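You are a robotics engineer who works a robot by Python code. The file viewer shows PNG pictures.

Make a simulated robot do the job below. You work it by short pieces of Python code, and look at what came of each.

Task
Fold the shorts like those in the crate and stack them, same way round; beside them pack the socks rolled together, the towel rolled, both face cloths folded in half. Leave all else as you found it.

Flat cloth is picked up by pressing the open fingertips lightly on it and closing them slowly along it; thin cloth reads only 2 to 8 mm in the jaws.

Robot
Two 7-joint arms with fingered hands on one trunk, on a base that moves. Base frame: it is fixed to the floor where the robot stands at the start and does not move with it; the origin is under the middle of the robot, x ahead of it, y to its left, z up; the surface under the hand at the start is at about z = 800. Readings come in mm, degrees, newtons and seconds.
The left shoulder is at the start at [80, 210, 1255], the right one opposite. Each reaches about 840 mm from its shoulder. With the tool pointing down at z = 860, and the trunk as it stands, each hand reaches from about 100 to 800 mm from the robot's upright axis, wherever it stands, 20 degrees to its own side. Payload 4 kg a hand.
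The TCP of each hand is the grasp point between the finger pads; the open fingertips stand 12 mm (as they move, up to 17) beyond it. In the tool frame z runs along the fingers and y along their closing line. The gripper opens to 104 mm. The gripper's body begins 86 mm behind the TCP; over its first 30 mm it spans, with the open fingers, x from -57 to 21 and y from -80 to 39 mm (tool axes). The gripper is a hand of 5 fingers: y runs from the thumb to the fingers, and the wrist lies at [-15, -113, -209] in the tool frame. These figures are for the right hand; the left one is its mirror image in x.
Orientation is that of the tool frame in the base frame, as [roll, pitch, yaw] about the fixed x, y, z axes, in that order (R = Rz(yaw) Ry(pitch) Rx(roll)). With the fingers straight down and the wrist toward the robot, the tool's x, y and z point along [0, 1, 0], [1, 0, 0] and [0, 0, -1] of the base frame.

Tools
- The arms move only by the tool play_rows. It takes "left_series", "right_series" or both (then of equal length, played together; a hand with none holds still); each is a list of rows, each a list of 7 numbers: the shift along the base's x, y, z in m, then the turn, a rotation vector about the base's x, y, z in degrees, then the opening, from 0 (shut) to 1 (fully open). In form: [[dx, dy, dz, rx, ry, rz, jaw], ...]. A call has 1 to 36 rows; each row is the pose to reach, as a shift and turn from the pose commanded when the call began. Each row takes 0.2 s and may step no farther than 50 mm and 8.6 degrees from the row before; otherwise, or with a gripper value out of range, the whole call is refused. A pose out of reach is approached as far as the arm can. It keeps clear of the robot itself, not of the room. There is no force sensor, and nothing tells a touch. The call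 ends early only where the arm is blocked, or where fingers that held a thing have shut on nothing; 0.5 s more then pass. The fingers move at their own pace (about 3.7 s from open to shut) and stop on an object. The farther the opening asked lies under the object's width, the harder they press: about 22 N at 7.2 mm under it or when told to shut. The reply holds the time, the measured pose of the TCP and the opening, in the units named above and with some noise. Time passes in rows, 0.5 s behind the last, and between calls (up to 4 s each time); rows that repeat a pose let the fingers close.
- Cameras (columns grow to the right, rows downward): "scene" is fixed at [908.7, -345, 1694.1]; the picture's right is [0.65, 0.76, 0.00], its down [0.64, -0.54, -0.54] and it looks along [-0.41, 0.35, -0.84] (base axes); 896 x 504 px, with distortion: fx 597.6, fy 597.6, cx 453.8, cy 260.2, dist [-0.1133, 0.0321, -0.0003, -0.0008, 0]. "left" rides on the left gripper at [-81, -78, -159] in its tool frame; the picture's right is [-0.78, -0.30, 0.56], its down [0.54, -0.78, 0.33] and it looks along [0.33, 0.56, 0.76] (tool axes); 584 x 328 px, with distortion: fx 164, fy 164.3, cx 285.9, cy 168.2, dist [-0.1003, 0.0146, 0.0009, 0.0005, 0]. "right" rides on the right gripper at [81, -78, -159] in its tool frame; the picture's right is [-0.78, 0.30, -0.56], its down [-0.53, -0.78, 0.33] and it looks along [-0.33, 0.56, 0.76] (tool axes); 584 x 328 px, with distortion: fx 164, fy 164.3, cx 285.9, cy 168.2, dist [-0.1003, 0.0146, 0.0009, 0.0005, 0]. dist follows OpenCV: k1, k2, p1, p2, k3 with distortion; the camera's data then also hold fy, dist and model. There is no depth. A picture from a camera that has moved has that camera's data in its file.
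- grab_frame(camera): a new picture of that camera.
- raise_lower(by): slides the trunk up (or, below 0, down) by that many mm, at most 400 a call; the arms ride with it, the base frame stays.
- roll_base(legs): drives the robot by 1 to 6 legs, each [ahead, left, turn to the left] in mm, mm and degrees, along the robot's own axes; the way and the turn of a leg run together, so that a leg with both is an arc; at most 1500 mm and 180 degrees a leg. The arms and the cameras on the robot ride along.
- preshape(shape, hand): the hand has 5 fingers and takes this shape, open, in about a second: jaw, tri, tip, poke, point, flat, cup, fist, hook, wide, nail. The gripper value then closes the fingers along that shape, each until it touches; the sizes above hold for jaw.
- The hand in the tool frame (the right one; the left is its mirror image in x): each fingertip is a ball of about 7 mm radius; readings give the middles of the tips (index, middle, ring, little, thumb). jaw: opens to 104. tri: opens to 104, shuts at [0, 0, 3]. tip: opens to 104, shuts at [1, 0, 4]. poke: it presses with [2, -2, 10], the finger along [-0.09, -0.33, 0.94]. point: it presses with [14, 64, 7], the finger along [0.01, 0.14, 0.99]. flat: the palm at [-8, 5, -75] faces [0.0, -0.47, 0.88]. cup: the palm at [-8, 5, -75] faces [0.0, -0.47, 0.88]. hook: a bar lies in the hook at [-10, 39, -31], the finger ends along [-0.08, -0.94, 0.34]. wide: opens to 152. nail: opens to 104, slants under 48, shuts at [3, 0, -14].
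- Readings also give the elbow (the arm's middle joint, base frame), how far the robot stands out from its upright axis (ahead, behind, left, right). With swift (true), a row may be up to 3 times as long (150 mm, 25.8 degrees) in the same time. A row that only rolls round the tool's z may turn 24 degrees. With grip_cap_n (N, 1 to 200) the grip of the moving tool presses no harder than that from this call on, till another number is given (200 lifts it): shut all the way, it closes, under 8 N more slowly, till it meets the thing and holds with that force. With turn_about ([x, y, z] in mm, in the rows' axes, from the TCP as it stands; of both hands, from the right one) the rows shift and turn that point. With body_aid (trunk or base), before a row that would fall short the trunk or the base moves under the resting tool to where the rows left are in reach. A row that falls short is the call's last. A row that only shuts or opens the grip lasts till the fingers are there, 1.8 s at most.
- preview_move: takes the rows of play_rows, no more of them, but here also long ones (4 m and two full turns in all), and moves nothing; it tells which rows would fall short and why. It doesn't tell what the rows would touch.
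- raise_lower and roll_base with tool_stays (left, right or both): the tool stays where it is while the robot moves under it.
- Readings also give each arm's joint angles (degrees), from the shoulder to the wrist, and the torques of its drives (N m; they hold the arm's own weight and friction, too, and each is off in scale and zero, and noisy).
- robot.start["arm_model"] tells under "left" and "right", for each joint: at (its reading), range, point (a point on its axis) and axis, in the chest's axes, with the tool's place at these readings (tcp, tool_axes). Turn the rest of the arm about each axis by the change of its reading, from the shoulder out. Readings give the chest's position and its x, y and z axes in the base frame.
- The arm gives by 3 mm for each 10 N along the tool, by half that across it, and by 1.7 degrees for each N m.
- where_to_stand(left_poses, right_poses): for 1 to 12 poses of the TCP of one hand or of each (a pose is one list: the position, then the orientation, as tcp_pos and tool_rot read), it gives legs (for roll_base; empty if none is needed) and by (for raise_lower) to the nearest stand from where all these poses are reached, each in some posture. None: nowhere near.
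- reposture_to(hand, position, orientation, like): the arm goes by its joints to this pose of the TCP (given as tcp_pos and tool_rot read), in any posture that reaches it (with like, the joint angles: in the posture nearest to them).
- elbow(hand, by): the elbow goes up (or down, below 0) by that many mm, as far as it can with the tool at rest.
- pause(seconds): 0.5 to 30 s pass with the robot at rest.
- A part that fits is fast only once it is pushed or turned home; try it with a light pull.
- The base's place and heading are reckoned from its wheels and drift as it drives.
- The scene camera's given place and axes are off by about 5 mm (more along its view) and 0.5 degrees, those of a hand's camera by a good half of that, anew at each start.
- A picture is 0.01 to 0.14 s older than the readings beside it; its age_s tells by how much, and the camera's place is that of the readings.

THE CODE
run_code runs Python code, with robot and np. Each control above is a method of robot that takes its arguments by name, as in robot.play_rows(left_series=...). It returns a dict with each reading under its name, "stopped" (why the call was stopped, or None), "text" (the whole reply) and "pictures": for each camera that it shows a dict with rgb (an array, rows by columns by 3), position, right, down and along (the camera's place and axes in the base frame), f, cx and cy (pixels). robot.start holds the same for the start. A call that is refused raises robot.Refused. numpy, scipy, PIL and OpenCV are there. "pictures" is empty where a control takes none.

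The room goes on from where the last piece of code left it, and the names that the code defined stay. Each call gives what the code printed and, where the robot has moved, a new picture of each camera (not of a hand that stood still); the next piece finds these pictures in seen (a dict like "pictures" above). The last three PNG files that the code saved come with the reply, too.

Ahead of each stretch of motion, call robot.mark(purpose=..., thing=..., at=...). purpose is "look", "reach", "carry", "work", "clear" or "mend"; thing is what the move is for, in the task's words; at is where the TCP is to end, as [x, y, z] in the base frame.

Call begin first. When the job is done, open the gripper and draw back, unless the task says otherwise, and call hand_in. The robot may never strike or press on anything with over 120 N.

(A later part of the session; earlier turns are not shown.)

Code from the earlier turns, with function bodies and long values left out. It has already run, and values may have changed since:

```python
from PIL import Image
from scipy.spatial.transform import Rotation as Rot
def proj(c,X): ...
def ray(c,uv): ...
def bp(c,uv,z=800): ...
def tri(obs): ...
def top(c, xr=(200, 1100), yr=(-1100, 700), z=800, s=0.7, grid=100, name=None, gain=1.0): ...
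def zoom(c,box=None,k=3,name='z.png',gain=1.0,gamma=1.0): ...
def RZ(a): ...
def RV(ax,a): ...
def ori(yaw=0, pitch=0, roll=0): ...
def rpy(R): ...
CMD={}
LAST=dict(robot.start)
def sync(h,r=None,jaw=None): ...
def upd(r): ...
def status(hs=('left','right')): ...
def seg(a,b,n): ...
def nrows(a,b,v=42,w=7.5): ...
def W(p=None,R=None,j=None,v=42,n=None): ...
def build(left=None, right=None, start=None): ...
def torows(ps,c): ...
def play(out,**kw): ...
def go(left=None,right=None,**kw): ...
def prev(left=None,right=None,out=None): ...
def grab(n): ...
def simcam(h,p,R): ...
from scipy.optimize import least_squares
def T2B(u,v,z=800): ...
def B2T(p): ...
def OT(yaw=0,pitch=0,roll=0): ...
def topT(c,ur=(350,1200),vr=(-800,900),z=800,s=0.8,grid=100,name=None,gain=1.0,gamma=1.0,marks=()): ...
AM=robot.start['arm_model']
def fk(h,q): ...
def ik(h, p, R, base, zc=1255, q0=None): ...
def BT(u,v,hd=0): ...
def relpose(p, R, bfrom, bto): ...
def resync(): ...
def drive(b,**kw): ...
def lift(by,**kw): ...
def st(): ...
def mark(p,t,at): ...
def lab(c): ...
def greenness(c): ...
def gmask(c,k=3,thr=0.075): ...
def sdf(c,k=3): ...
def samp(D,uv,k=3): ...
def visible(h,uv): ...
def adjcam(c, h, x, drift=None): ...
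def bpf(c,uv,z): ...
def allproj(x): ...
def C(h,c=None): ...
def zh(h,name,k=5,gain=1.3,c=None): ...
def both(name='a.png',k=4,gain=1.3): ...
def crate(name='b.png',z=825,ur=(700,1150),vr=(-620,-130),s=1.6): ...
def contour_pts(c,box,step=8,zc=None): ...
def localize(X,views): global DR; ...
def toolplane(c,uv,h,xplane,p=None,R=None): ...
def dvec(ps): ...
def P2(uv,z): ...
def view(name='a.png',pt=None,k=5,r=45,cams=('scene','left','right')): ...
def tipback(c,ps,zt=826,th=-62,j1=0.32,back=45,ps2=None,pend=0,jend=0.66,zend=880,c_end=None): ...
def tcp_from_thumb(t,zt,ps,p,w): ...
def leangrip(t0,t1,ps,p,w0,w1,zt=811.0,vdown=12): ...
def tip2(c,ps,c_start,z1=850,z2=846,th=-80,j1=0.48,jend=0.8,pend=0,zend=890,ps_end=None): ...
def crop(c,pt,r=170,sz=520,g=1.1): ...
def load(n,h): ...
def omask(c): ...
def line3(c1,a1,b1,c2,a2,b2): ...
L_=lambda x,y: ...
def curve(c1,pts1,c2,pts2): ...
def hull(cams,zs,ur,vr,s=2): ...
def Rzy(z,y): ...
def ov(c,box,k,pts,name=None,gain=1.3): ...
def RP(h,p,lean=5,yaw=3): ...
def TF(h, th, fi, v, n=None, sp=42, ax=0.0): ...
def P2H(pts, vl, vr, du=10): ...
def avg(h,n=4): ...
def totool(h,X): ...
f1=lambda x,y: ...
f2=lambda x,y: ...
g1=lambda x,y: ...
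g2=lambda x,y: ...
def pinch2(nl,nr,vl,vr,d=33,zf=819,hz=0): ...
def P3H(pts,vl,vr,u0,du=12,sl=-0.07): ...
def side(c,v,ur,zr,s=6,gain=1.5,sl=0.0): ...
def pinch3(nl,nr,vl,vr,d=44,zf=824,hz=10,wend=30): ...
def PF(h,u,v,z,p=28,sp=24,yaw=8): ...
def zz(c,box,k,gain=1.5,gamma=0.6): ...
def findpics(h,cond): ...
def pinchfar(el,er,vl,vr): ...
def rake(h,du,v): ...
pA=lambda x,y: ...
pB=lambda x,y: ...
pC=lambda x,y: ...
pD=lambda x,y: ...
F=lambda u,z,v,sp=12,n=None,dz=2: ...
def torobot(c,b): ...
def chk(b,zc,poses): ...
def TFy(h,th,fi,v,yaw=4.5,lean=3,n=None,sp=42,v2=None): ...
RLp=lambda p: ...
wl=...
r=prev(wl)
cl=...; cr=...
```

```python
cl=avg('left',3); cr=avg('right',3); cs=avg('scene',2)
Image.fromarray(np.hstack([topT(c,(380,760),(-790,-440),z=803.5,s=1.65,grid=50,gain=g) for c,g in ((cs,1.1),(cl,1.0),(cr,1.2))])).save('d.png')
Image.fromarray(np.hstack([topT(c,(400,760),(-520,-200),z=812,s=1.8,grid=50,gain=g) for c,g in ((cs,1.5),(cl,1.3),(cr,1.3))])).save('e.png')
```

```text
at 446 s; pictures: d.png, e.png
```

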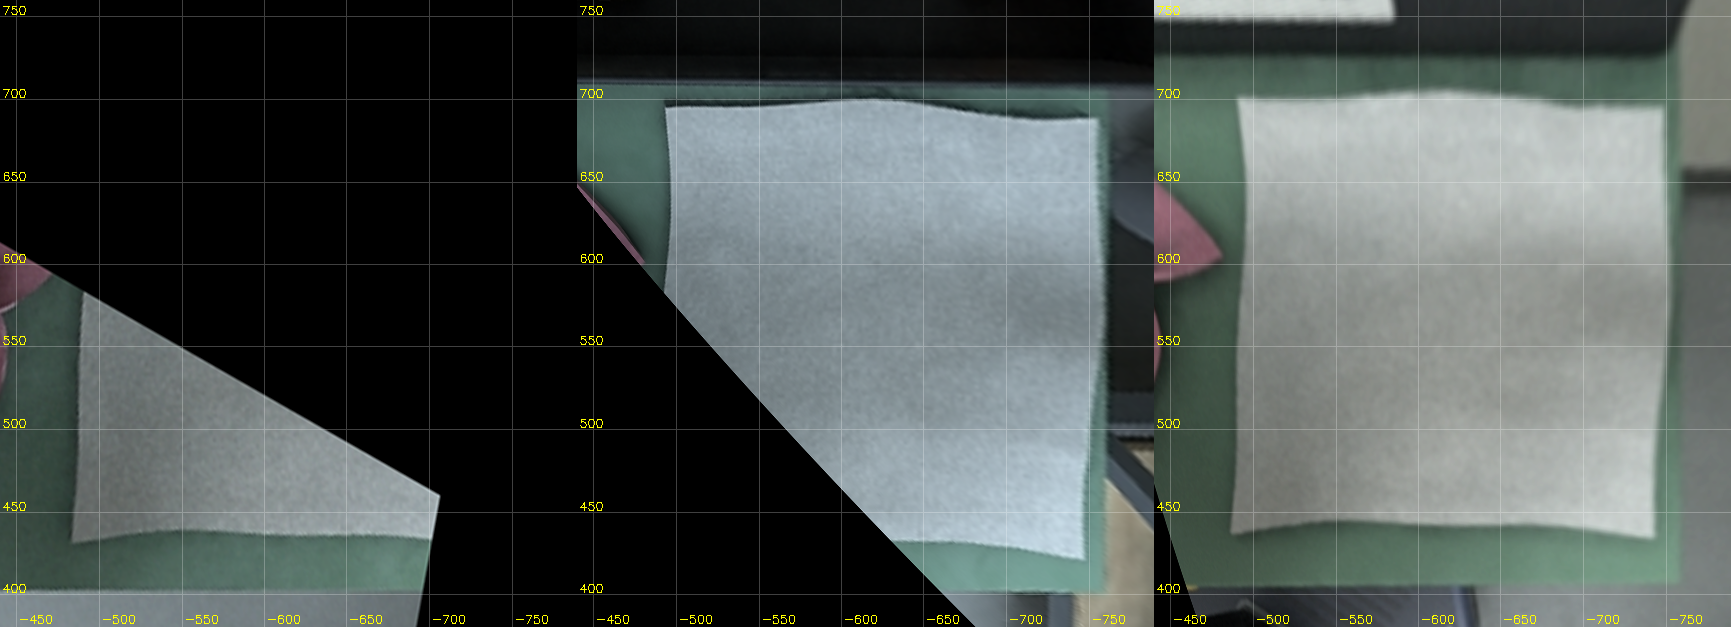

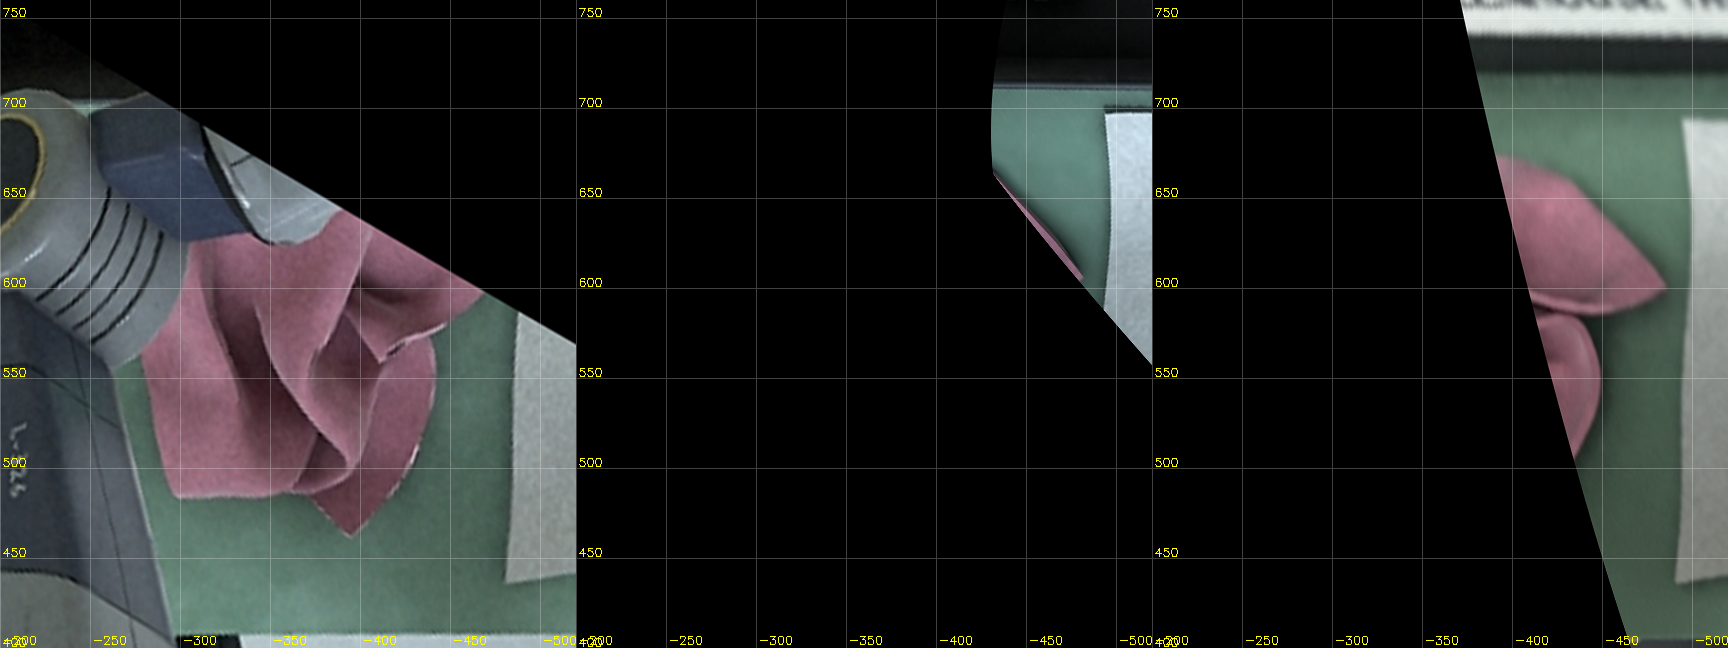

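```python
RRp=lambda p,y=90: RZ(y)*RP('right',p,3,0)
RLp=lambda p,y=-90: RZ(y)*RP('left',p,3,0)
wl=[W(T2B(735,-612,935),RLp(3),0.45,v=30),W(T2B(650,-622,905),RLp(1),v=30),W(T2B(644,-623,836),RLp(1,-91.5),v=20)]
wr=[W(T2B(480,-690,960),RRp(1,20),0.45,v=30),W(T2B(487,-635,900),RRp(1,70),v=30),W(T2B(487,-618.5,836),RRp(1,88.5),v=20)]
r=prev(wl,wr)
if 'every row is in reach' in r['text']:
    mark('reach','white face cloth',T2B(644,-623,811))
    go(wl,wr); st()
    cl=avg('left',2); cr=avg('right',2)
    Image.fromarray(np.hstack([topT(c,(380,760),(-790,-440),z=803.5,s=2.2,grid=50,gain=g,marks=[(644,-623),(487,-618.5)]) for c,g in ((cl,1.0),(cr,1.2))])).save('d.png')
```

```text
19 rows: every row is in reach
left fingertips at the last pose, as now bent (base frame): [[537.0, -730.0, 833.0], [554.0, -733.0, 832.0], [571.0, -737.0, 834.0], [586.0, -741.0, 847.0], [551.0, -687.0, 833.0]]
right fingertips at the last pose, as now bent (base frame): [[391.0, -650.0, 833.0], [408.0, -652.0, 832.0], [425.0, -653.0, 835.0], [441.0, -654.0, 847.0], [386.0, -716.0, 833.0]]
left T [ 643.1 -622.4  836.7] err [-0.8  0.7  0.7] rerr [ 0.2 -0.   0. ] w 44.9 
  q [21.8, 15.9, -61.1, 91.9, 26.8, -63.5, -15.9] tau [-0.11, 6.4, 1.44, 8.87, 0.18, 0.66, 0.01] elb [ 608.1 -219.5  976. ] 
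  tips [[-5.3, 29.9, 4.0], [11.0, 30.0, 3.6], [27.9, 30.8, -0.4], [42.5, 34.0, -12.2], [-0.4, -31.3, 3.6]] tipz [833.4 832.9 836.1 847.1 832.7]
right T [ 486.5 -618.6  836.1] err [-0.5  0.   0.1] rerr [-0.1 -0.1  0.3] w 47.2 
  q [-105.3, -32.4, 80.1, 98.7, 69.4, -97.8, -92.1] tau [1.31, -4.56, 1.88, 4.62, 0.84, 0.0, -0.06] elb [ 211.  -704.9 1016. ] 
  tips [[5.5, 31.7, 4.0], [-11.2, 30.0, 4.0], [-26.8, 31.2, 0.0], [-42.9, 33.3, -11.0], [-0.3, -31.2, 2.7]] tipz [832.9 832.  835.2 845.4 832.9]
t 452.1 base [291.2, -388.3, -44.3] chest [293.5, -389.9, 1267.1] stopped None
at 452 s; pictures: scene, right, left, d.png
```

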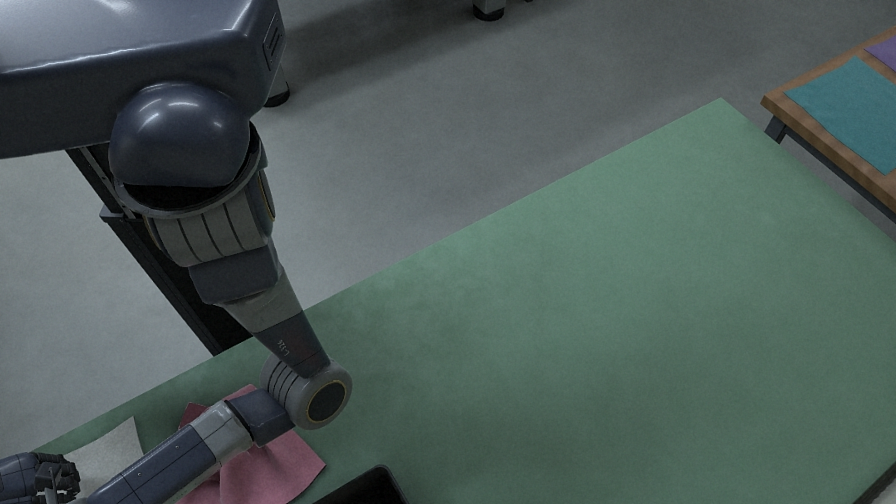

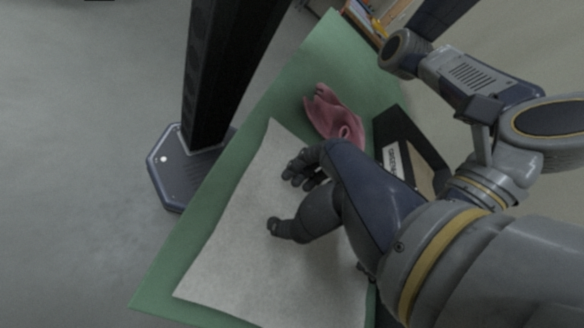

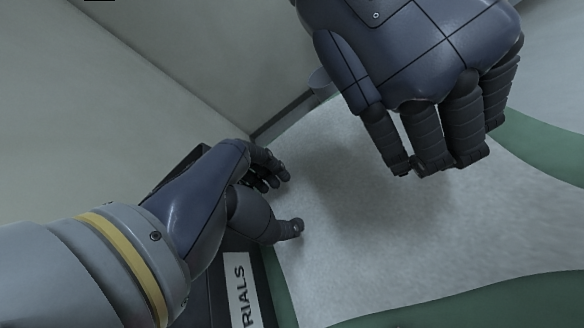

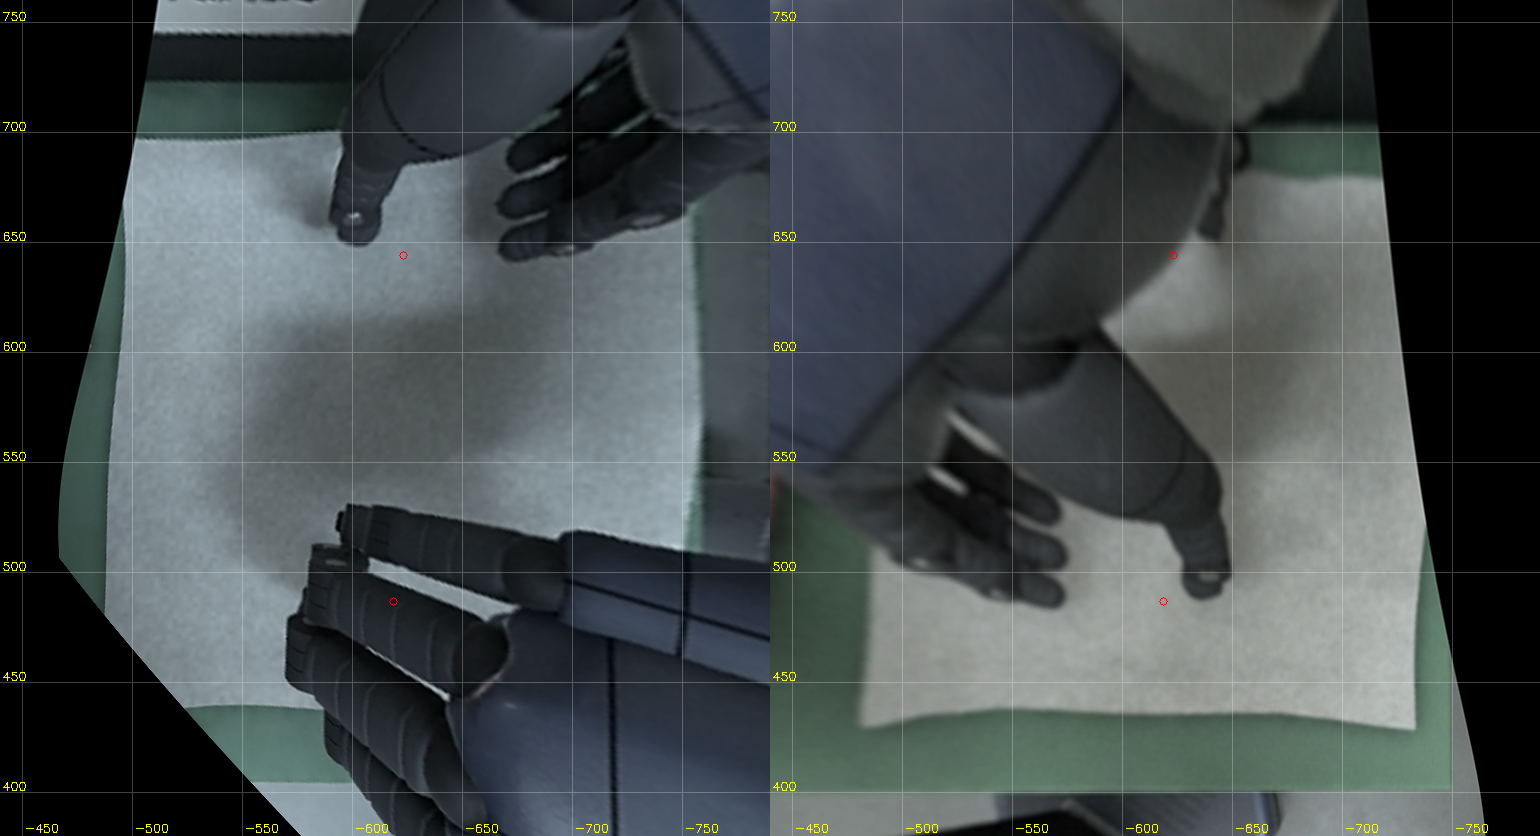

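```python
wl=[W(T2B(644,-623.5,818),v=10),W(T2B(644,-623.5,811),v=5),W(j=0,n=10),W(j=0,n=3)]
wr=[W(T2B(487,-616,818),v=10),W(T2B(487,-616,811),v=5),W(j=0,n=10),W(j=0,n=3)]
go(wl,wr,grip_cap_n=10); st()
mark('work','white face cloth (fold in half)',T2B(650,-600,1015))
wl=[W(T2B(644,-622,850),v=14),W(T2B(644,-612,960),v=26)]
wr=[W(T2B(486,-615,850),v=14),W(T2B(485,-610,960),v=26)]
go(wl,wr); st()
```

```text
left T [ 642.9 -623.7  813.4] err [-1.1 -0.1  2.4] rerr [-0.2 -0.1 -0.1] w 12.5 
  q [22.0, 14.3, -61.2, 88.1, 26.7, -59.2, -18.5] tau [0.1, 6.61, 1.31, 6.61, -0.1, 0.19, -0.03] elb [ 600.7 -217.6  974. ] 
  tips [[-6.1, 12.3, 3.5], [10.5, 13.7, 2.7], [28.0, 8.9, 0.0], [42.6, 11.2, -13.0], [-0.9, -7.3, 0.7]] tipz [810.5 810.5 812.2 824.5 812.6]
right T [ 487.4 -615.3  812.7] err [0.5 0.6 1.7] rerr [-0.  -0.2  0. ] w 14.2 
  q [-104.4, -31.1, 77.5, 95.1, 67.8, -94.8, -95.0] tau [1.14, -4.87, 1.56, 3.79, 0.06, -0.02, -0.06] elb [ 210.1 -699.  1013. ] 
  tips [[5.2, 10.1, 2.4], [-9.9, 10.9, 2.1], [-26.7, 8.3, -0.1], [-42.9, 9.6, -12.2], [1.6, -6.6, 0.2]] tipz [810.7 810.3 811.6 823.  812.5]
t 456.6 base [291.2, -388.3, -44.3] chest [293.0, -389.1, 1267.1] stopped None
left T [ 642.3 -617.7  894.8] err [ -2.5  -5.4 -65.2] rerr [ 0.  0. -0.] w 11.9 
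  q [21.0, 20.5, -60.6, 100.1, 28.4, -72.5, -10.0] tau [0.15, 8.99, 3.0, 7.68, -0.14, 0.86, -0.07] elb [ 630.3 -226.4  984. ] 
  tips [[-6.3, 12.3, 4.6], [11.2, 11.3, 2.6], [27.8, 7.7, -0.2], [43.5, 10.6, -12.4], [-0.9, -7.3, 0.7]] tipz [890.8 891.8 893.7 905.1 894. ]
right T [ 484.7 -613.4  877.3] err [ -0.8  -3.3 -82.7] rerr [0.2 0.2 0.1] w 11.6 
  q [-106.6, -23.8, 91.4, 104.7, 64.0, -111.6, -89.6] tau [0.53, -4.14, 1.25, 4.44, 0.82, -0.41, 0.1] elb [ 227.5 -666.1  994. ] 
  tips [[5.5, 11.6, 3.6], [-9.3, 10.6, 3.2], [-26.7, 8.3, -0.1], [-42.7, 10.5, -12.5], [0.9, -6.7, 0.9]] tipz [874.3 873.8 876.1 887.6 876.3]
t 458.1 base [291.2, -388.3, -44.3] chest [293.6, -389.7, 1268.1] stopped None
at 458 s; pictures: scene, right, left
```

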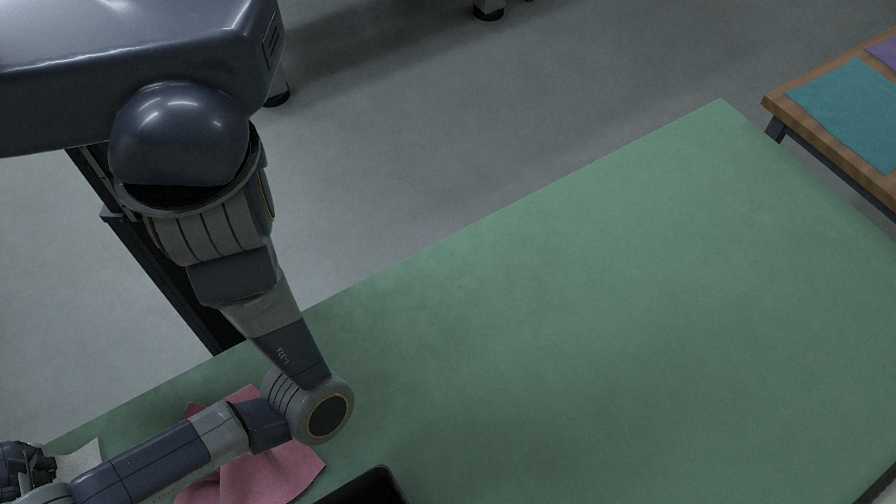

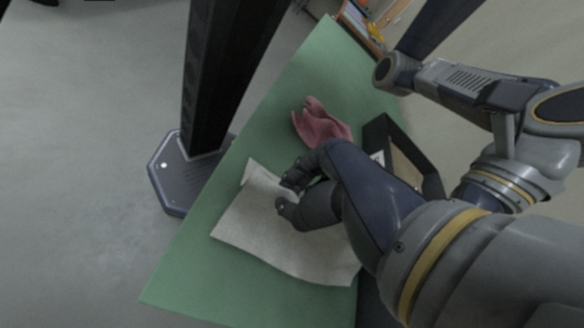

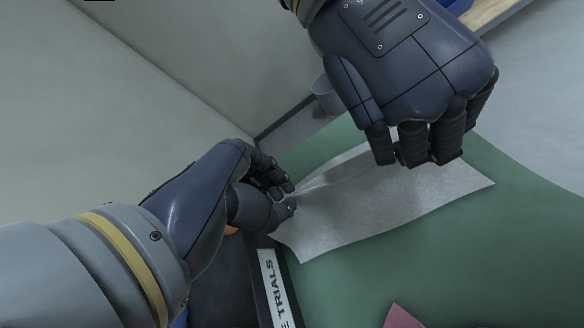

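```python
resync(); st()
print(AM['right']['range'], AM['left']['range'])
c=grab('scene'); zoom(c,(200,100,700,504),2,'s.png',1.3)
Image.fromarray(np.hstack([zz(grab('left'),(0,0,584,328),1.6,1.1,0.8),zz(grab('right'),(0,0,584,328),1.6,1.3,0.8)])).save('h.png')
```

```text
left T [ 642.3 -617.7  894.8] err [0. 0. 0.] rerr [0. 0. 0.] w 11.9 
  q [21.0, 20.5, -60.6, 100.1, 28.4, -72.5, -10.0] tau [0.15, 8.99, 3.0, 7.68, -0.14, 0.86, -0.07] elb [ 630.3 -226.4  984. ] 
  tips [[-6.3, 12.3, 4.6], [11.2, 11.3, 2.6], [27.8, 7.7, -0.2], [43.5, 10.6, -12.4], [-0.9, -7.3, 0.7]] tipz [890.8 891.8 893.7 905.1 894. ]
right T [ 484.7 -613.4  877.3] err [0. 0. 0.] rerr [0. 0. 0.] w 11.6 
  q [-106.6, -23.8, 91.4, 104.7, 64.0, -111.6, -89.6] tau [0.53, -4.14, 1.25, 4.44, 0.82, -0.41, 0.1] elb [ 227.5 -666.1  994. ] 
  tips [[5.5, 11.6, 3.6], [-9.3, 10.6, 3.2], [-26.7, 8.3, -0.1], [-42.7, 10.5, -12.5], [0.9, -6.7, 0.9]] tipz [874.3 873.8 876.1 887.6 876.3]
t 458.1 base [291.2, -388.3, -44.3] chest [293.6, -389.7, 1268.1] stopped None
[[-107.0, 107.0], [-66.0, 124.0], [-147.0, 147.0], [2.0, 147.0], [-164.0, 164.0], [-115.0, 115.0], [-172.0, 172.0]] [[-107.0, 107.0], [-66.0, 124.0], [-147.0, 147.0], [2.0, 147.0], [-164.0, 164.0], [-115.0, 115.0], [-172.0, 172.0]]
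at 458 s; pictures: s.png, h.png
```

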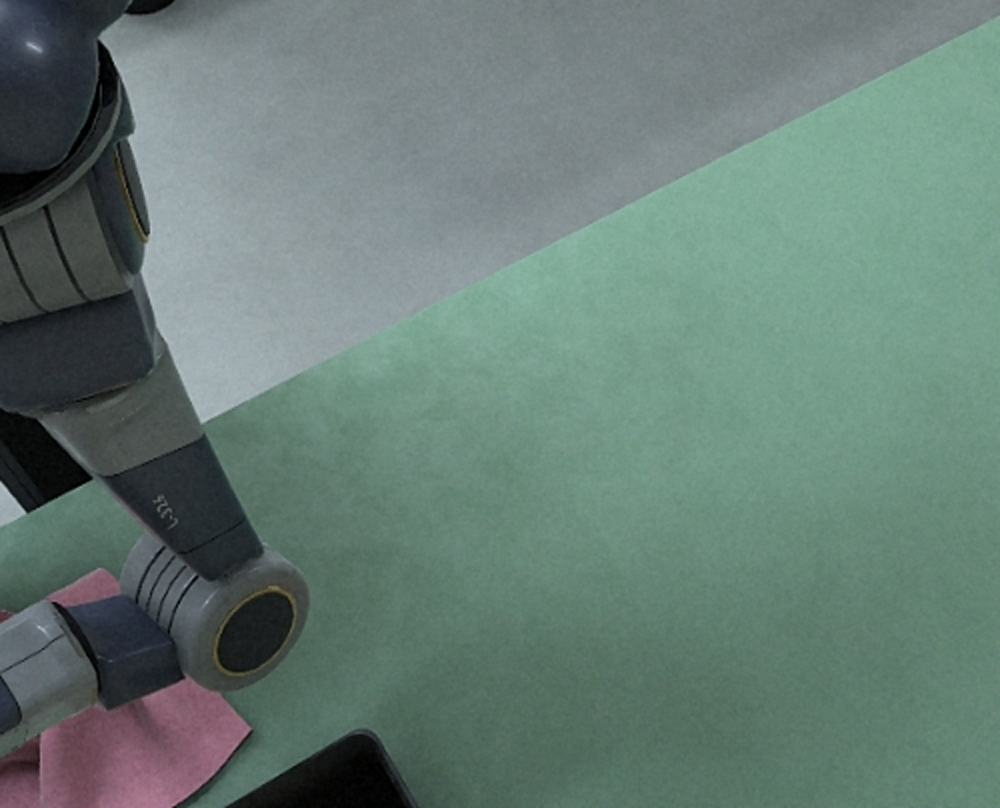

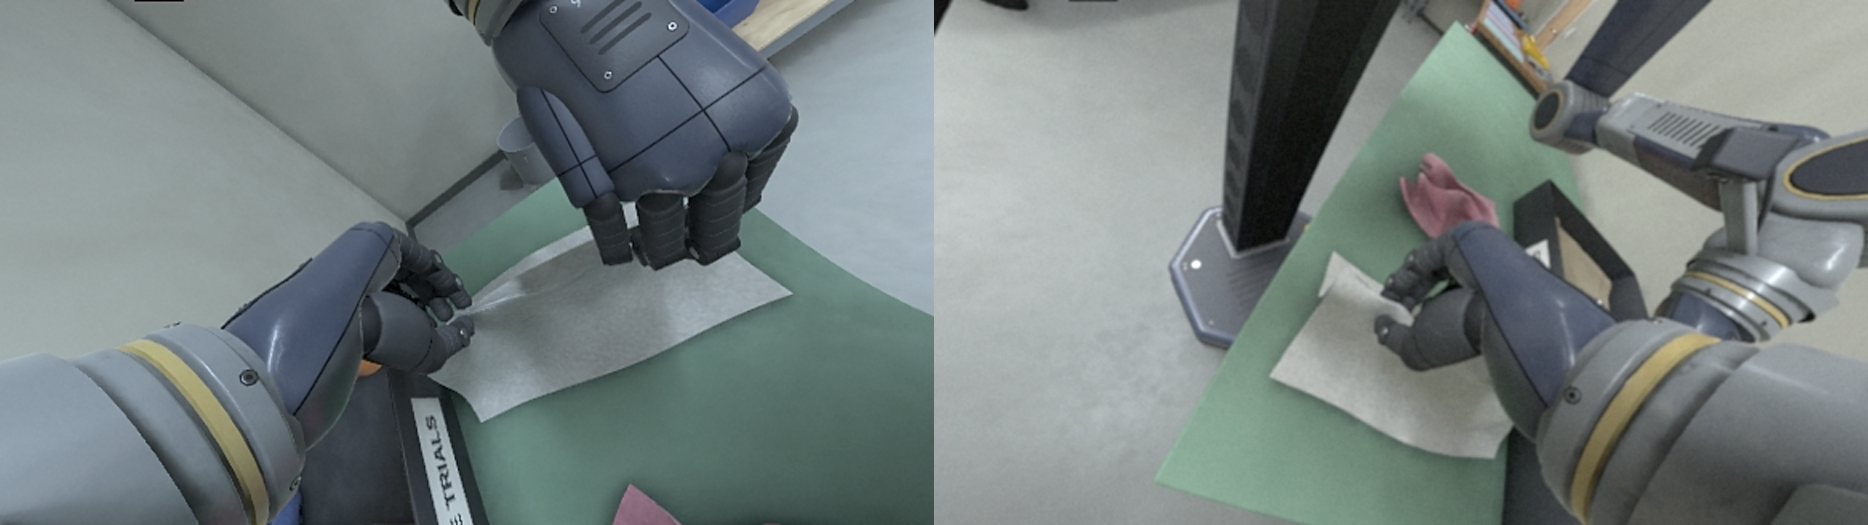

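```python
RL=RLp(1,-91.5); RR=RRp(1,88.5)
def both_path(pts,du=157.5):
    L=[W(T2B(u+du,v-2,z),RL) for u,v,z in pts]; Rr=[W(T2B(u,v,z),RR) for u,v,z in pts]
    return L,Rr
for pts in ([(485,-613,1015)],[(505,-600,900),(505,-560,1015)],[(500,-570,900),(505,-500,1015)],[(505,-640,900),(505,-660,1015)]):
    print(pts); r=prev(*both_path(pts))
# swivel family
b=LAST['robot x, y, heading']; zc=LAST['chest position'][2]
p=CMD['right'][0]; R=CMD['right'][1]
q=np.array(LAST['right_joint angles'],float)
def ikfix(h,p,R,base,zc,q0,idx,val):
    Rb=RZ(-base[2]); pl=Rb.apply(np.array(p)-[base[0],base[1],zc]); Rl=(Rb*R).as_matrix()
    def f(q):
        a,b,_=fk(h,q); return np.r_[(a-pl),Rot.from_matrix(b@Rl.T).as_rotvec(degrees=True)*3,(q[idx]-val)*3]
    s=least_squares(f,q0); a,b_,pt=fk(h,s.x); pt=RZ(base[2]).apply(pt)+[base[0],base[1],zc]
    return s.x,np.linalg.norm(s.fun),B2T(pt[3])
qq=q.copy()
for val in range(-105,110,12):
    qq,e,el=ikfix('right',p,R,b,zc,qq,0,val); print(np.round(qq),round(e,1),el)
```

```text
[(485, -613, 1015)]
4 rows: right hand would fall short: row 1, 2, 3, 4 (row 1: joint 1 at its end (1 is at the shoulder); short by 32.0 mm and 0.0 degrees; another posture of the arm reaches the last pose; with body_aid the robot looks for a place from which the rows are in reach)
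left fingertips at the last pose, as now bent (base frame): [[540.0, -713.0, 1011.0], [557.0, -715.0, 1011.0], [574.0, -714.0, 1013.0], [590.0, -719.0, 1025.0], [548.0, -695.0, 1014.0]]
right fingertips at the last pose, as now bent (base frame): [[387.0, -664.0, 1013.0], [402.0, -667.0, 1012.0], [419.0, -673.0, 1014.0], [434.0, -674.0, 1025.0], [388.0, -683.0, 1014.0]]
[(505, -600, 900), (505, -560, 1015)]
4 rows: right hand would fall short: row 1, 2, 3, 4 (row 1: joint 1 at its end (1 is at the shoulder); short by 32.0 mm and 0.0 degrees; another posture of the arm reaches the last pose; with body_aid the robot looks for a place from which the rows are in reach)
left fingertips at the last pose, as now bent (base frame): [[567.0, -663.0, 1011.0], [584.0, -665.0, 1011.0], [602.0, -665.0, 1013.0], [617.0, -669.0, 1025.0], [576.0, -645.0, 1014.0]]
right fingertips at the last pose, as now bent (base frame): [[414.0, -615.0, 1013.0], [430.0, -618.0, 1012.0], [446.0, -624.0, 1014.0], [462.0, -625.0, 1025.0], [416.0, -633.0, 1014.0]]
[(500, -570, 900), (505, -500, 1015)]
6 rows: right hand would fall short: row 1, 2, 3, 4, 5, 6 (row 1: joint 1 at its end (1 is at the shoulder); short by 21.0 mm and 0.0 degrees; another posture of the arm reaches the last pose; with body_aid the robot looks for a place from which the rows are in reach)
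left fingertips at the last pose, as now bent (base frame): [[576.0, -604.0, 1011.0], [593.0, -606.0, 1011.0], [611.0, -606.0, 1013.0], [626.0, -610.0, 1025.0], [584.0, -586.0, 1014.0]]
right fingertips at the last pose, as now bent (base frame): [[423.0, -556.0, 1013.0], [438.0, -558.0, 1012.0], [455.0, -564.0, 1014.0], [470.0, -565.0, 1025.0], [425.0, -574.0, 1014.0]]
[(505, -640, 900), (505, -660, 1015)]
4 rows: right hand would fall short: row 1, 2, 3, 4 (row 1: joint 1 at its end (1 is at the shoulder); short by 40.0 mm and 0.0 degrees; another posture of the arm reaches the last pose; with body_aid the robot looks for a place from which the rows are in reach)
left fingertips at the last pose, as now bent (base frame): [[553.0, -762.0, 1011.0], [570.0, -764.0, 1011.0], [587.0, -764.0, 1013.0], [603.0, -768.0, 1025.0], [561.0, -744.0, 1014.0]]
right fingertips at the last pose, as now bent (base frame): [[400.0, -714.0, 1013.0], [415.0, -717.0, 1012.0], [432.0, -723.0, 1014.0], [447.0, -724.0, 1025.0], [401.0, -732.0, 1014.0]]
[-105.  -25.   90.  105.   65. -110.  -90.] 3.8 [ 221.5 -668.9  996.5]
[ -94.  -11.   90.  108.   50. -119. -100.] 14.8 [ 238.3 -593.5  973.5]
[ -80.   12.   90.  108.   19. -132. -121.] 14.4 [ 315.  -500.3  974.8]
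[ -69.   27.   90.  104.   -6. -136. -140.] 1.3 [ 387.5 -467.3 1000.8]
[ -57.   11.   66.  104.   23. -134. -117.] 0.0 [ 322.1 -523.6  972.1]
[ -45.    8.   51.  104.   29. -132. -113.] 0.0 [ 308.7 -538.   969.4]
[ -33.    6.   38.  104.   32. -131. -110.] 0.0 [ 301.5 -546.2  968.5]
[ -21.    5.   24.  104.   34. -131. -109.] 0.0 [ 296.5 -552.2  968.1]
[  -9.    5.   12.  104.   36. -130. -107.] 0.0 [ 292.5 -557.1  967.9]
[   3.    5.   -1.  104.   38. -129. -106.] 0.0 [ 289.  -561.6  967.9]
[  15.    5.  -14.  104.   39. -129. -105.] 0.0 [ 285.4 -566.3  967.9]
[  27.    6.  -27.  104.   41. -128. -104.] 0.0 [ 281.5 -571.5  968.1]
[  39.    6.  -40.  104.   43. -127. -103.] 0.0 [ 276.8 -578.1  968.6]
[  51.    8.  -54.  104.   46. -125. -101.] 0.0 [ 270.  -587.9  969.7]
[  63.   12.  -69.  104.   51. -122.  -97.] 0.0 [ 257.8 -607.3  973.2]
[  75.   25.  -90.  105.   65. -110.  -90.] 3.8 [ 221.5 -668.9  996.5]
[  86.   11.  -90.  108.   50. -119. -100.] 14.7 [ 238.3 -593.6  973.6]
[ 100.  -12.  -90.  108.   19. -132. -121.] 14.4 [ 315.  -500.4  974.8]
at 458 s; pictures: scene
```

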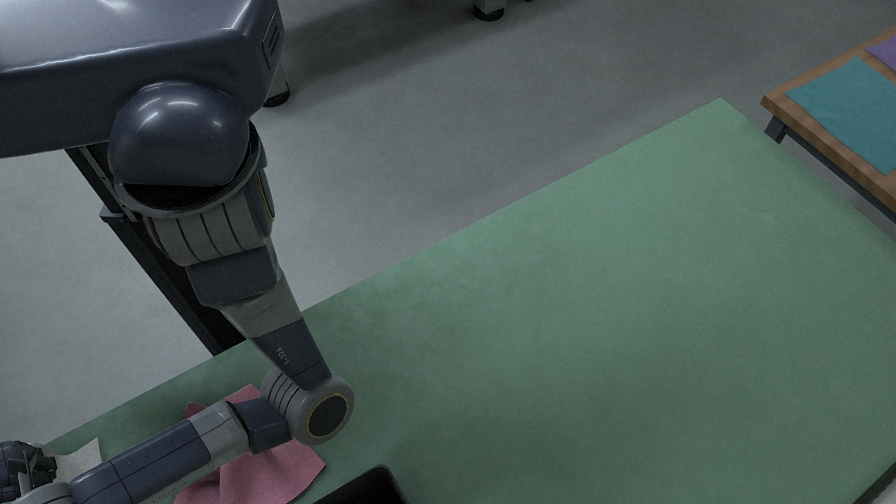

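```python
def pv(left,right):
    out=build(left,right); N=len(next(iter(out.values())))
    idx=np.unique(np.round(np.linspace(0,N-1,min(N,36))).astype(int))
    r=robot.preview_move(**{h+'_series':torows([out[h][i] for i in idx],CMD[h]) for h in out})
    return N,r['text'].split('\n')[0][:330],r
def rp(pts,sp=25):
    return [W(T2B(p[0],p[1],p[2]),RRp(p[3] if len(p)>3 else 1,88.5),v=sp) for p in pts]
for pts in ([(541,-515,845),(560,-480,845),(650,-470,860),(785,-470,877)],
            [(541,-515,820),(580,-470,820),(785,-470,850)],
            [(560,-500,860),(785,-470,877)],
            [(785,-470,877)],
            [(785,-470,820)],
            [(530,-520,860,-10),(600,-470,860,-10),(785,-470,877,1)],
            ):
    N,t,r=pv(None,rp(pts)); print(pts,'\n   ',N,t)
print(r.keys())
```

```text
[(541, -515, 845), (560, -480, 845), (650, -470, 860), (785, -470, 877)] 
    17 right hand would fall short: row 1, 2, 3, 4, 5, 6, 7, 8, 9, 10, 11, 12, 13, 14, 15, 16, 17 (row 1: joint 1 at its end (1 is at the shoulder); short by 19.0 mm and 0.0 degrees; another posture of the arm reaches the last pose; with body_aid the robot looks for a place from which the rows are in reach)
[(541, -515, 820), (580, -470, 820), (785, -470, 850)] 
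    18 right hand would fall short: row 1, 2, 3, 4, 5, 6, 7, 8, 9, 10, 11, 12, 13, 14, 15, 16, 17, 18 (row 1: joint 1 at its end (1 is at the shoulder); short by 11.0 mm and 0.0 degrees; another posture of the arm reaches the last pose; with body_aid the robot looks for a place from which the rows are in reach)
[(560, -500, 860), (785, -470, 877)] 
    16 right hand would fall short: row 1, 2, 3, 4, 5, 6, 7, 8, 9, 10, 11, 12, 13, 14, 15, 16 (row 1: joint 1 at its end (1 is at the shoulder); short by 20.0 mm and 0.0 degrees; another posture of the arm reaches the last pose; with body_aid the robot looks for a place from which the rows are in reach)
[(785, -470, 877)] 
    14 right hand would fall short: row 1, 2, 3, 4, 5, 6, 7, 8, 9, 10, 11, 12, 13, 14 (row 1: joint 1 at its end (1 is at the shoulder); short by 24.0 mm and 0.0 degrees; another posture of the arm reaches the last pose; with body_aid the robot looks for a place from which the rows are in reach)
[(785, -470, 820)] 
    14 right hand would fall short: row 1, 2, 3, 4, 5, 6, 7, 8, 9, 10, 11, 12, 13, 14 (row 1: joint 1 at its end (1 is at the shoulder); short by 24.0 mm and 0.0 degrees; another posture of the arm reaches the last pose; with body_aid the robot looks for a place from which the rows are in reach)
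[(530, -520, 860, -10), (600, -470, 860, -10), (785, -470, 877, 1)] 
    17 right hand would fall short: row 1, 2, 3, 4, 5, 6, 7, 8, 9, 10, 11, 12, 13, 14, 15, 16, 17 (row 1: joint 1, 6 at its end (1 is at the shoulder); short by 9.0 mm and 2.0 degrees; another posture of the arm reaches the last pose; with body_aid the robot looks for a place from which the rows are in reach)
dict_keys(['stopped', 'text', 'right hand would fall short', 'right fingertips at the last pose, as now bent (base frame)', 'pictures'])
at 458 s; pictures: scene
```

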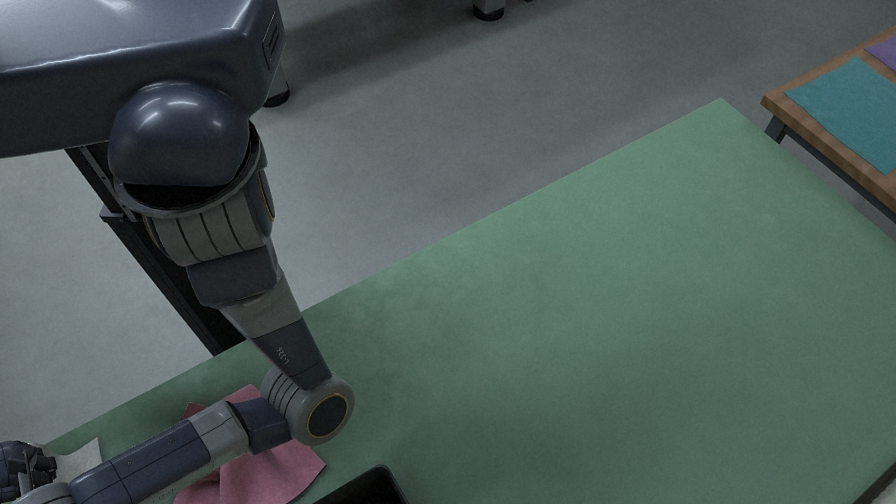

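```python
p0=B2T(CMD['right'][0]); R0=CMD['right'][1]
for d in [(0,0,-20),(-20,0,0),(20,0,0),(0,20,0),(0,-20,0),(0,0,20),(-15,15,-15),(0,20,-20),(0,0,0)]:
    N,t,r=pv(None,[W(T2B(*(p0+np.array(d))),R0)]); print(d,t[:150])
b=LAST['robot x, y, heading']; zc=LAST['chest position'][2]
def fkT(h,q,base=None,zc_=None):
    base=base or LAST['robot x, y, heading']; zc_=zc_ or LAST['chest position'][2]
    a,Rm,pt=fk(h,q); Rb=RZ(base[2]); off=np.array([base[0],base[1],zc_])
    return B2T(Rb.apply(a)+off), Rb*Rot.from_matrix(Rm), B2T(Rb.apply(pt)+off)
q=np.array(LAST['right_joint angles'],float)
a,Rm,pt=fkT('right',q); print(a,pt); print(AM['right']['axis'])
```

```text
(0, 0, -20) every row is in reach
(-20, 0, 0) every row is in reach
(20, 0, 0) right hand would fall short: row 1 (row 1: joint 1 at its end (1 is at the shoulder); short by 20.0 mm and 0.0 degrees; another posture of the arm rea
(0, 20, 0) every row is in reach
(0, -20, 0) right hand would fall short: row 1 (row 1: joint 1 at its end (1 is at the shoulder); short by 15.0 mm and 0.0 degrees; another posture of the arm rea
(0, 0, 20) right hand would fall short: row 1 (row 1: joint 1 at its end (1 is at the shoulder); short by 17.0 mm and 0.0 degrees; another posture of the arm rea
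(-15, 15, -15) every row is in reach
(0, 20, -20) every row is in reach
(0, 0, 0) every row is in reach
[ 481.6 -611.1  878.4] [[ 284.2 -557.  1338.5]
 [ 284.2 -557.2 1268.5]
 [ 272.2 -591.5 1186.2]
 [ 225.5 -664.7  993.8]
 [ 313.4 -679.  1034.8]
 [ 504.9 -728.9 1084.5]
 [ 503.  -685.7 1029.4]]
[[0.0017, -0.0007, -1.0], [-0.9998, 0.0212, -0.0017], [-0.0095, -0.5152, -0.857], [-0.4838, -0.7477, 0.4549], [0.683, 0.0025, 0.7304], [0.0017, -1.0, 0.0017], [0.6035, -0.0003, -0.7973]]
at 458 s; pictures: scene
```

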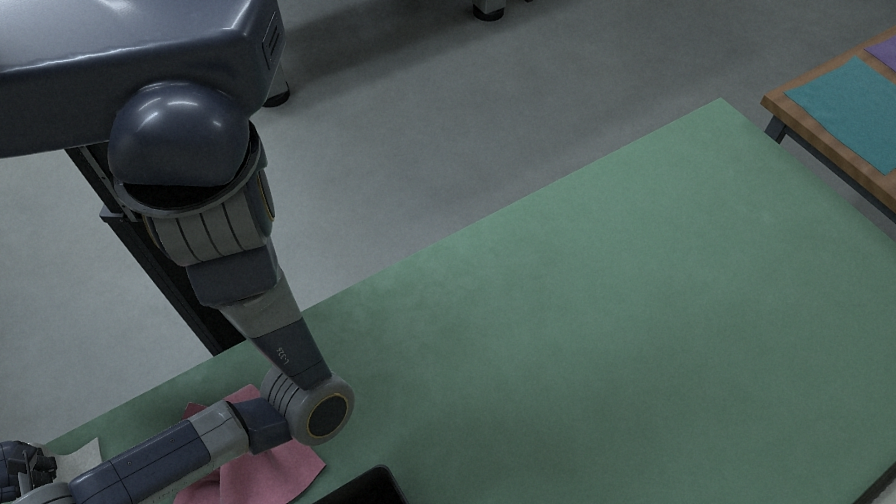

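```python
for pts in ([(485,-560,877),(490,-490,877),(600,-470,877),(785,-470,877)],
            [(485,-560,860),(490,-490,850),(600,-470,850),(785,-470,877)],
            [(485,-560,840),(490,-490,820),(600,-470,820),(785,-470,850)],
            [(485,-560,860),(490,-440,850),(600,-420,850),(785,-470,877)],
            [(485,-560,877),(490,-440,877),(600,-420,877),(785,-470,877)],
            [(485,-560,840),(490,-440,820),(600,-420,820),(785,-470,850)],
            ):
    N,t,r=pv(None,rp(pts,20)); print(pts,'\n   ',N,t[:260])
```

```text
[(485, -560, 877), (490, -490, 877), (600, -470, 877), (785, -470, 877)] 
    31 right hand would fall short: row 1, 2, 3, 4, 5, 6, 7, 8, 9, 10, 11, 12, 13, 14, 15, 16, 17, 18, 19, 20, 21, 22, 23, 24, 25, 26, 27, 28, 29, 30, 31 (row 1: joint 1 at its end (1 is at the shoulder); short by 4.0 mm and 7.0 degrees; no clear posture reaches the 
[(485, -560, 860), (490, -490, 850), (600, -470, 850), (785, -470, 877)] 
    31 right hand would fall short: row 1, 2, 3, 4, 5, 6, 7, 8, 9, 10, 11, 12, 13, 14, 15, 16, 17, 18, 19, 20, 21, 22, 23, 24, 25, 26, 27, 28, 29, 30, 31 (row 1: joint 1 at its end (1 is at the shoulder); short by 5.0 mm and 7.0 degrees; no clear posture reaches the 
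[(485, -560, 840), (490, -490, 820), (600, -470, 820), (785, -470, 850)] 
    31 right hand would fall short: row 1, 2, 3, 4, 5, 6, 7, 8, 9, 10, 11, 12, 13, 14, 15, 16, 17, 18, 19, 20, 21, 22, 23, 24, 25, 26, 27, 28, 29, 30, 31 (row 1: joint 1, 6 at its end (1 is at the shoulder); short by 3.0 mm and 6.0 degrees; no clear posture reaches t
[(485, -560, 860), (490, -440, 850), (600, -420, 850), (785, -470, 877)] 
    34 right hand would fall short: row 1, 2, 3, 4, 5, 6, 7, 8, 9, 10, 11, 12, 13, 14, 15, 16, 17, 18, 19, 20, 21, 22, 23, 24, 25, 26, 27, 28, 29, 30, 31, 32, 33, 34 (row 1: joint 1 at its end (1 is at the shoulder); short by 5.0 mm and 7.0 degrees; no clear posture 
[(485, -560, 877), (490, -440, 877), (600, -420, 877), (785, -470, 877)] 
    34 right hand would fall short: row 1, 2, 3, 4, 5, 6, 7, 8, 9, 10, 11, 12, 13, 14, 15, 16, 17, 18, 19, 20, 21, 22, 23, 24, 25, 26, 27, 28, 29, 30, 31, 32, 33, 34 (row 1: joint 1 at its end (1 is at the shoulder); short by 4.0 mm and 7.0 degrees; no clear posture 
[(485, -560, 840), (490, -440, 820), (600, -420, 820), (785, -470, 850)] 
    34 right hand would fall short: row 1, 2, 3, 4, 5, 6, 7, 8, 9, 10, 11, 12, 13, 14, 15, 16, 17, 18, 19, 20, 21, 22, 23, 24, 25, 26, 27, 28, 29, 30, 31, 32, 33, 34 (row 1: joint 1, 6 at its end (1 is at the shoulder); short by 3.0 mm and 6.0 degrees; no clear postu
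at 458 s; pictures: scene
```

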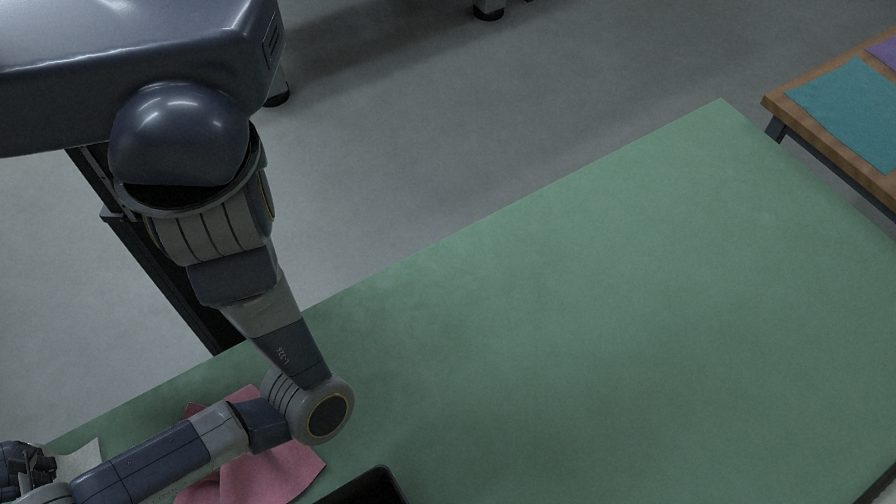

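```python
print((CMD['right'][1]*RRp(1,88.5).inv()).as_rotvec(degrees=True),(CMD['left'][1]*RLp(1,-91.5).inv()).as_rotvec(degrees=True))
def bp2(pts,sp=20,dz=17.5):
    L=[W(T2B(p[0]+157.5,p[1]-3,p[2]+(dz if len(p)<5 else p[4])),RL,v=sp+3) for p in pts]; Rr=[W(T2B(p[0],p[1],p[2]),RRp(p[3] if len(p)>3 else 1,88.5),v=sp) for p in pts]
    return L,Rr
for pts in ([(485,-560,877)],[(485,-560,877),(490,-490,877)],[(485,-560,860),(490,-490,850),(600,-470,850)],[(485,-560,860),(490,-490,850),(600,-470,850),(785,-470,877)]):
    N,t,r=pv(*bp2(pts)); print(pts,N,'\n',r['text'][:700],'\n')
```

```text
[ -3.19316503  -1.26868432 -80.20439192] [ -5.01343185   2.9994398  -80.26190907]
[(485, -560, 877)] 11 
 right hand would fall short: row 1, 2, 3, 4, 5, 6, 7, 8, 9, 10, 11 (row 1: joint 1 at its end (1 is at the shoulder); short by 4.0 mm and 7.0 degrees; the last pose is in reach with the trunk moved by -50.0 mm; with body_aid the robot looks for a place from which the rows are in reach)
left fingertips at the last pose, as now bent (base frame): [[548.0, -661.0, 891.0], [565.0, -663.0, 891.0], [582.0, -663.0, 893.0], [597.0, -667.0, 904.0], [556.0, -643.0, 893.0]]
right fingertips at the last pose, as now bent (base frame): [[386.0, -626.0, 875.0], [391.0, -611.0, 874.0], [400.0, -596.0, 876.0], [404.0, -581.0, 888.0], [405.0, -627.0, 876.0]] 

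[(485, -560, 877), (490, -490, 877)] 15 
 right hand would fall short: row 1, 2, 3, 4, 5, 6, 7, 8, 9, 10, 11, 12, 13, 14, 15 (row 1: joint 1 at its end (1 is at the shoulder); short by 4.0 mm and 7.0 degrees; the last pose is in reach with the trunk moved by -100.0 mm; with body_aid the robot looks for a place from which the rows are in reach)
left fingertips at the last pose, as now bent (base frame): [[563.0, -593.0, 891.0], [580.0, -595.0, 891.0], [597.0, -594.0, 893.0], [612.0, -599.0, 904.0], [571.0, -575.0, 893.0]]
right fingertips at the last pose, as now bent (base frame): [[401.0, -557.0, 875.0], [406.0, -542.0, 874.0], [415.0, -527.0, 876.0], [419.0, -512.0, 888.0], [420.0, -559.0, 876.0]] 

[(485, -560, 860), (490, -490, 850), (600, -470, 850)] 21 
 right hand would fall short: row 1, 2, 3, 4, 5, 6, 7, 8, 9, 10, 11, 12, 13, 14, 15, 16, 17, 18, 19, 20, 21 (row 1: joint 1 at its end (1 is at the shoulder); short by 5.0 mm and 7.0 degrees; the last pose is in reach with the trunk moved by 100.0 mm; with body_aid the robot looks for a place from which the rows are in reach)
left fingertips at the last pose, as now bent (base frame): [[674.0, -589.0, 864.0], [691.0, -591.0, 864.0], [709.0, -591.0, 866.0], [724.0, -595.0, 877.0], [683.0, -571.0, 866.0]]
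right fingertips at the last pose, as now bent (base frame): [[513.0, -553.0, 848.0], [518.0, -538.0, 847.0], [527.0, -523.0, 849.0], [531.0, -508.0, 861.0], [531.0, -555.0, 849.0]] 

[(485, -560, 860), (490, -490, 850), (600, -470, 850), (785, -470, 877)] 31 
 right hand would fall short: row 1, 2, 3, 4, 5, 6, 7, 8, 9, 10, 11, 12, 13, 14, 15, 16, 17, 18, 19, 20, 21, 22, 23, 24, 25, 26, 27, 28, 29, 30, 31 (row 1: joint 1 at its end (1 is at the shoulder); short by 5.0 mm and 7.0 degrees; no clear posture reaches the last pose from here; it does with the base 0.0 mm ahead and 200.0 to the left; it does with the tool turned by [-10.0, -28.0, 1.0] degrees about the base axes; with body_aid the robot looks for a place from which the rows are in reach)
left fingertips at the last pose, as now bent (base frame): [[857.0, -615.0, 891.0], [874.0, -617.0, 891.0], [892.0, -617.0, 893.0], [907.0, -622.0, 904.0], [866.0, -598.0, 893.0]]
right fingertips at the
at 458 s; pictures: scene
```

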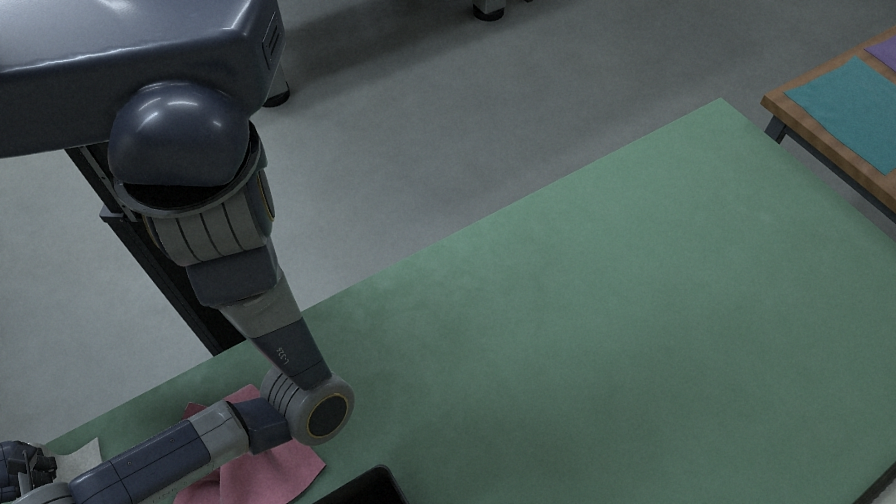

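```python
R0=Rot.from_matrix(np.array([[0,1,0],[1,0,0],[0,0,-1.]]).T)
print((CMD['right'][1]*RRp(1,88.5).inv()).as_rotvec(degrees=True),(CMD['left'][1]*RLp(1,-91.5).inv()).as_rotvec(degrees=True))
print((RR*RRp(1,88.5).inv()).magnitude(),(RL*RLp(1,-91.5).inv()).magnitude())
# which globals do my helpers use?
import types
used=set()
for k,f in list(globals().items()):
    if isinstance(f,types.FunctionType):
        used|={n for n in f.__code__.co_names if n in globals() and not callable(globals()[n]) and not isinstance(globals()[n],types.ModuleType)}
print(sorted(used))
for pts in ([(485,-560,877),(490,-490,877),(600,-470,877),(785,-470,877)],
            [(485,-560,860),(490,-490,850),(600,-470,850),(785,-470,877)],
            [(485,-560,840),(490,-490,820),(600,-470,820),(785,-470,850)],
            [(485,-560,860),(490,-440,850),(600,-420,850),(785,-470,877)],
            [(485,-560,877),(490,-440,877),(600,-420,877),(785,-470,877)],
            [(485,-560,840),(490,-440,820),(600,-420,820),(785,-470,850)],
            ):
    N,t,r=pv(*bp2(pts)); print(pts,'\n   ',N,t[:300])
```

```text
[0.22920173 0.16427842 0.13685382] [ 0.00142832  0.00021554 -0.0476667 ]
0.0 0.0
['AM', 'CAM', 'CMD', 'DR', 'HP', 'LAST', 'R0', 'RL', 'RR', 'S0', 'TH', 'XC', 'ZT', 'cp', 'isedge', 'robot', 'sc', 'seen', 'views', 'x']
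[(485, -560, 877), (490, -490, 877), (600, -470, 877), (785, -470, 877)] 
    23 every row is in reach
[(485, -560, 860), (490, -490, 850), (600, -470, 850), (785, -470, 877)] 
    23 every row is in reach
[(485, -560, 840), (490, -490, 820), (600, -470, 820), (785, -470, 850)] 
    24 every row is in reach
[(485, -560, 860), (490, -440, 850), (600, -420, 850), (785, -470, 877)] 
    26 every row is in reach
[(485, -560, 877), (490, -440, 877), (600, -420, 877), (785, -470, 877)] 
    26 every row is in reach
[(485, -560, 840), (490, -440, 820), (600, -420, 820), (785, -470, 850)] 
    27 every row is in reach
at 458 s; pictures: scene
```

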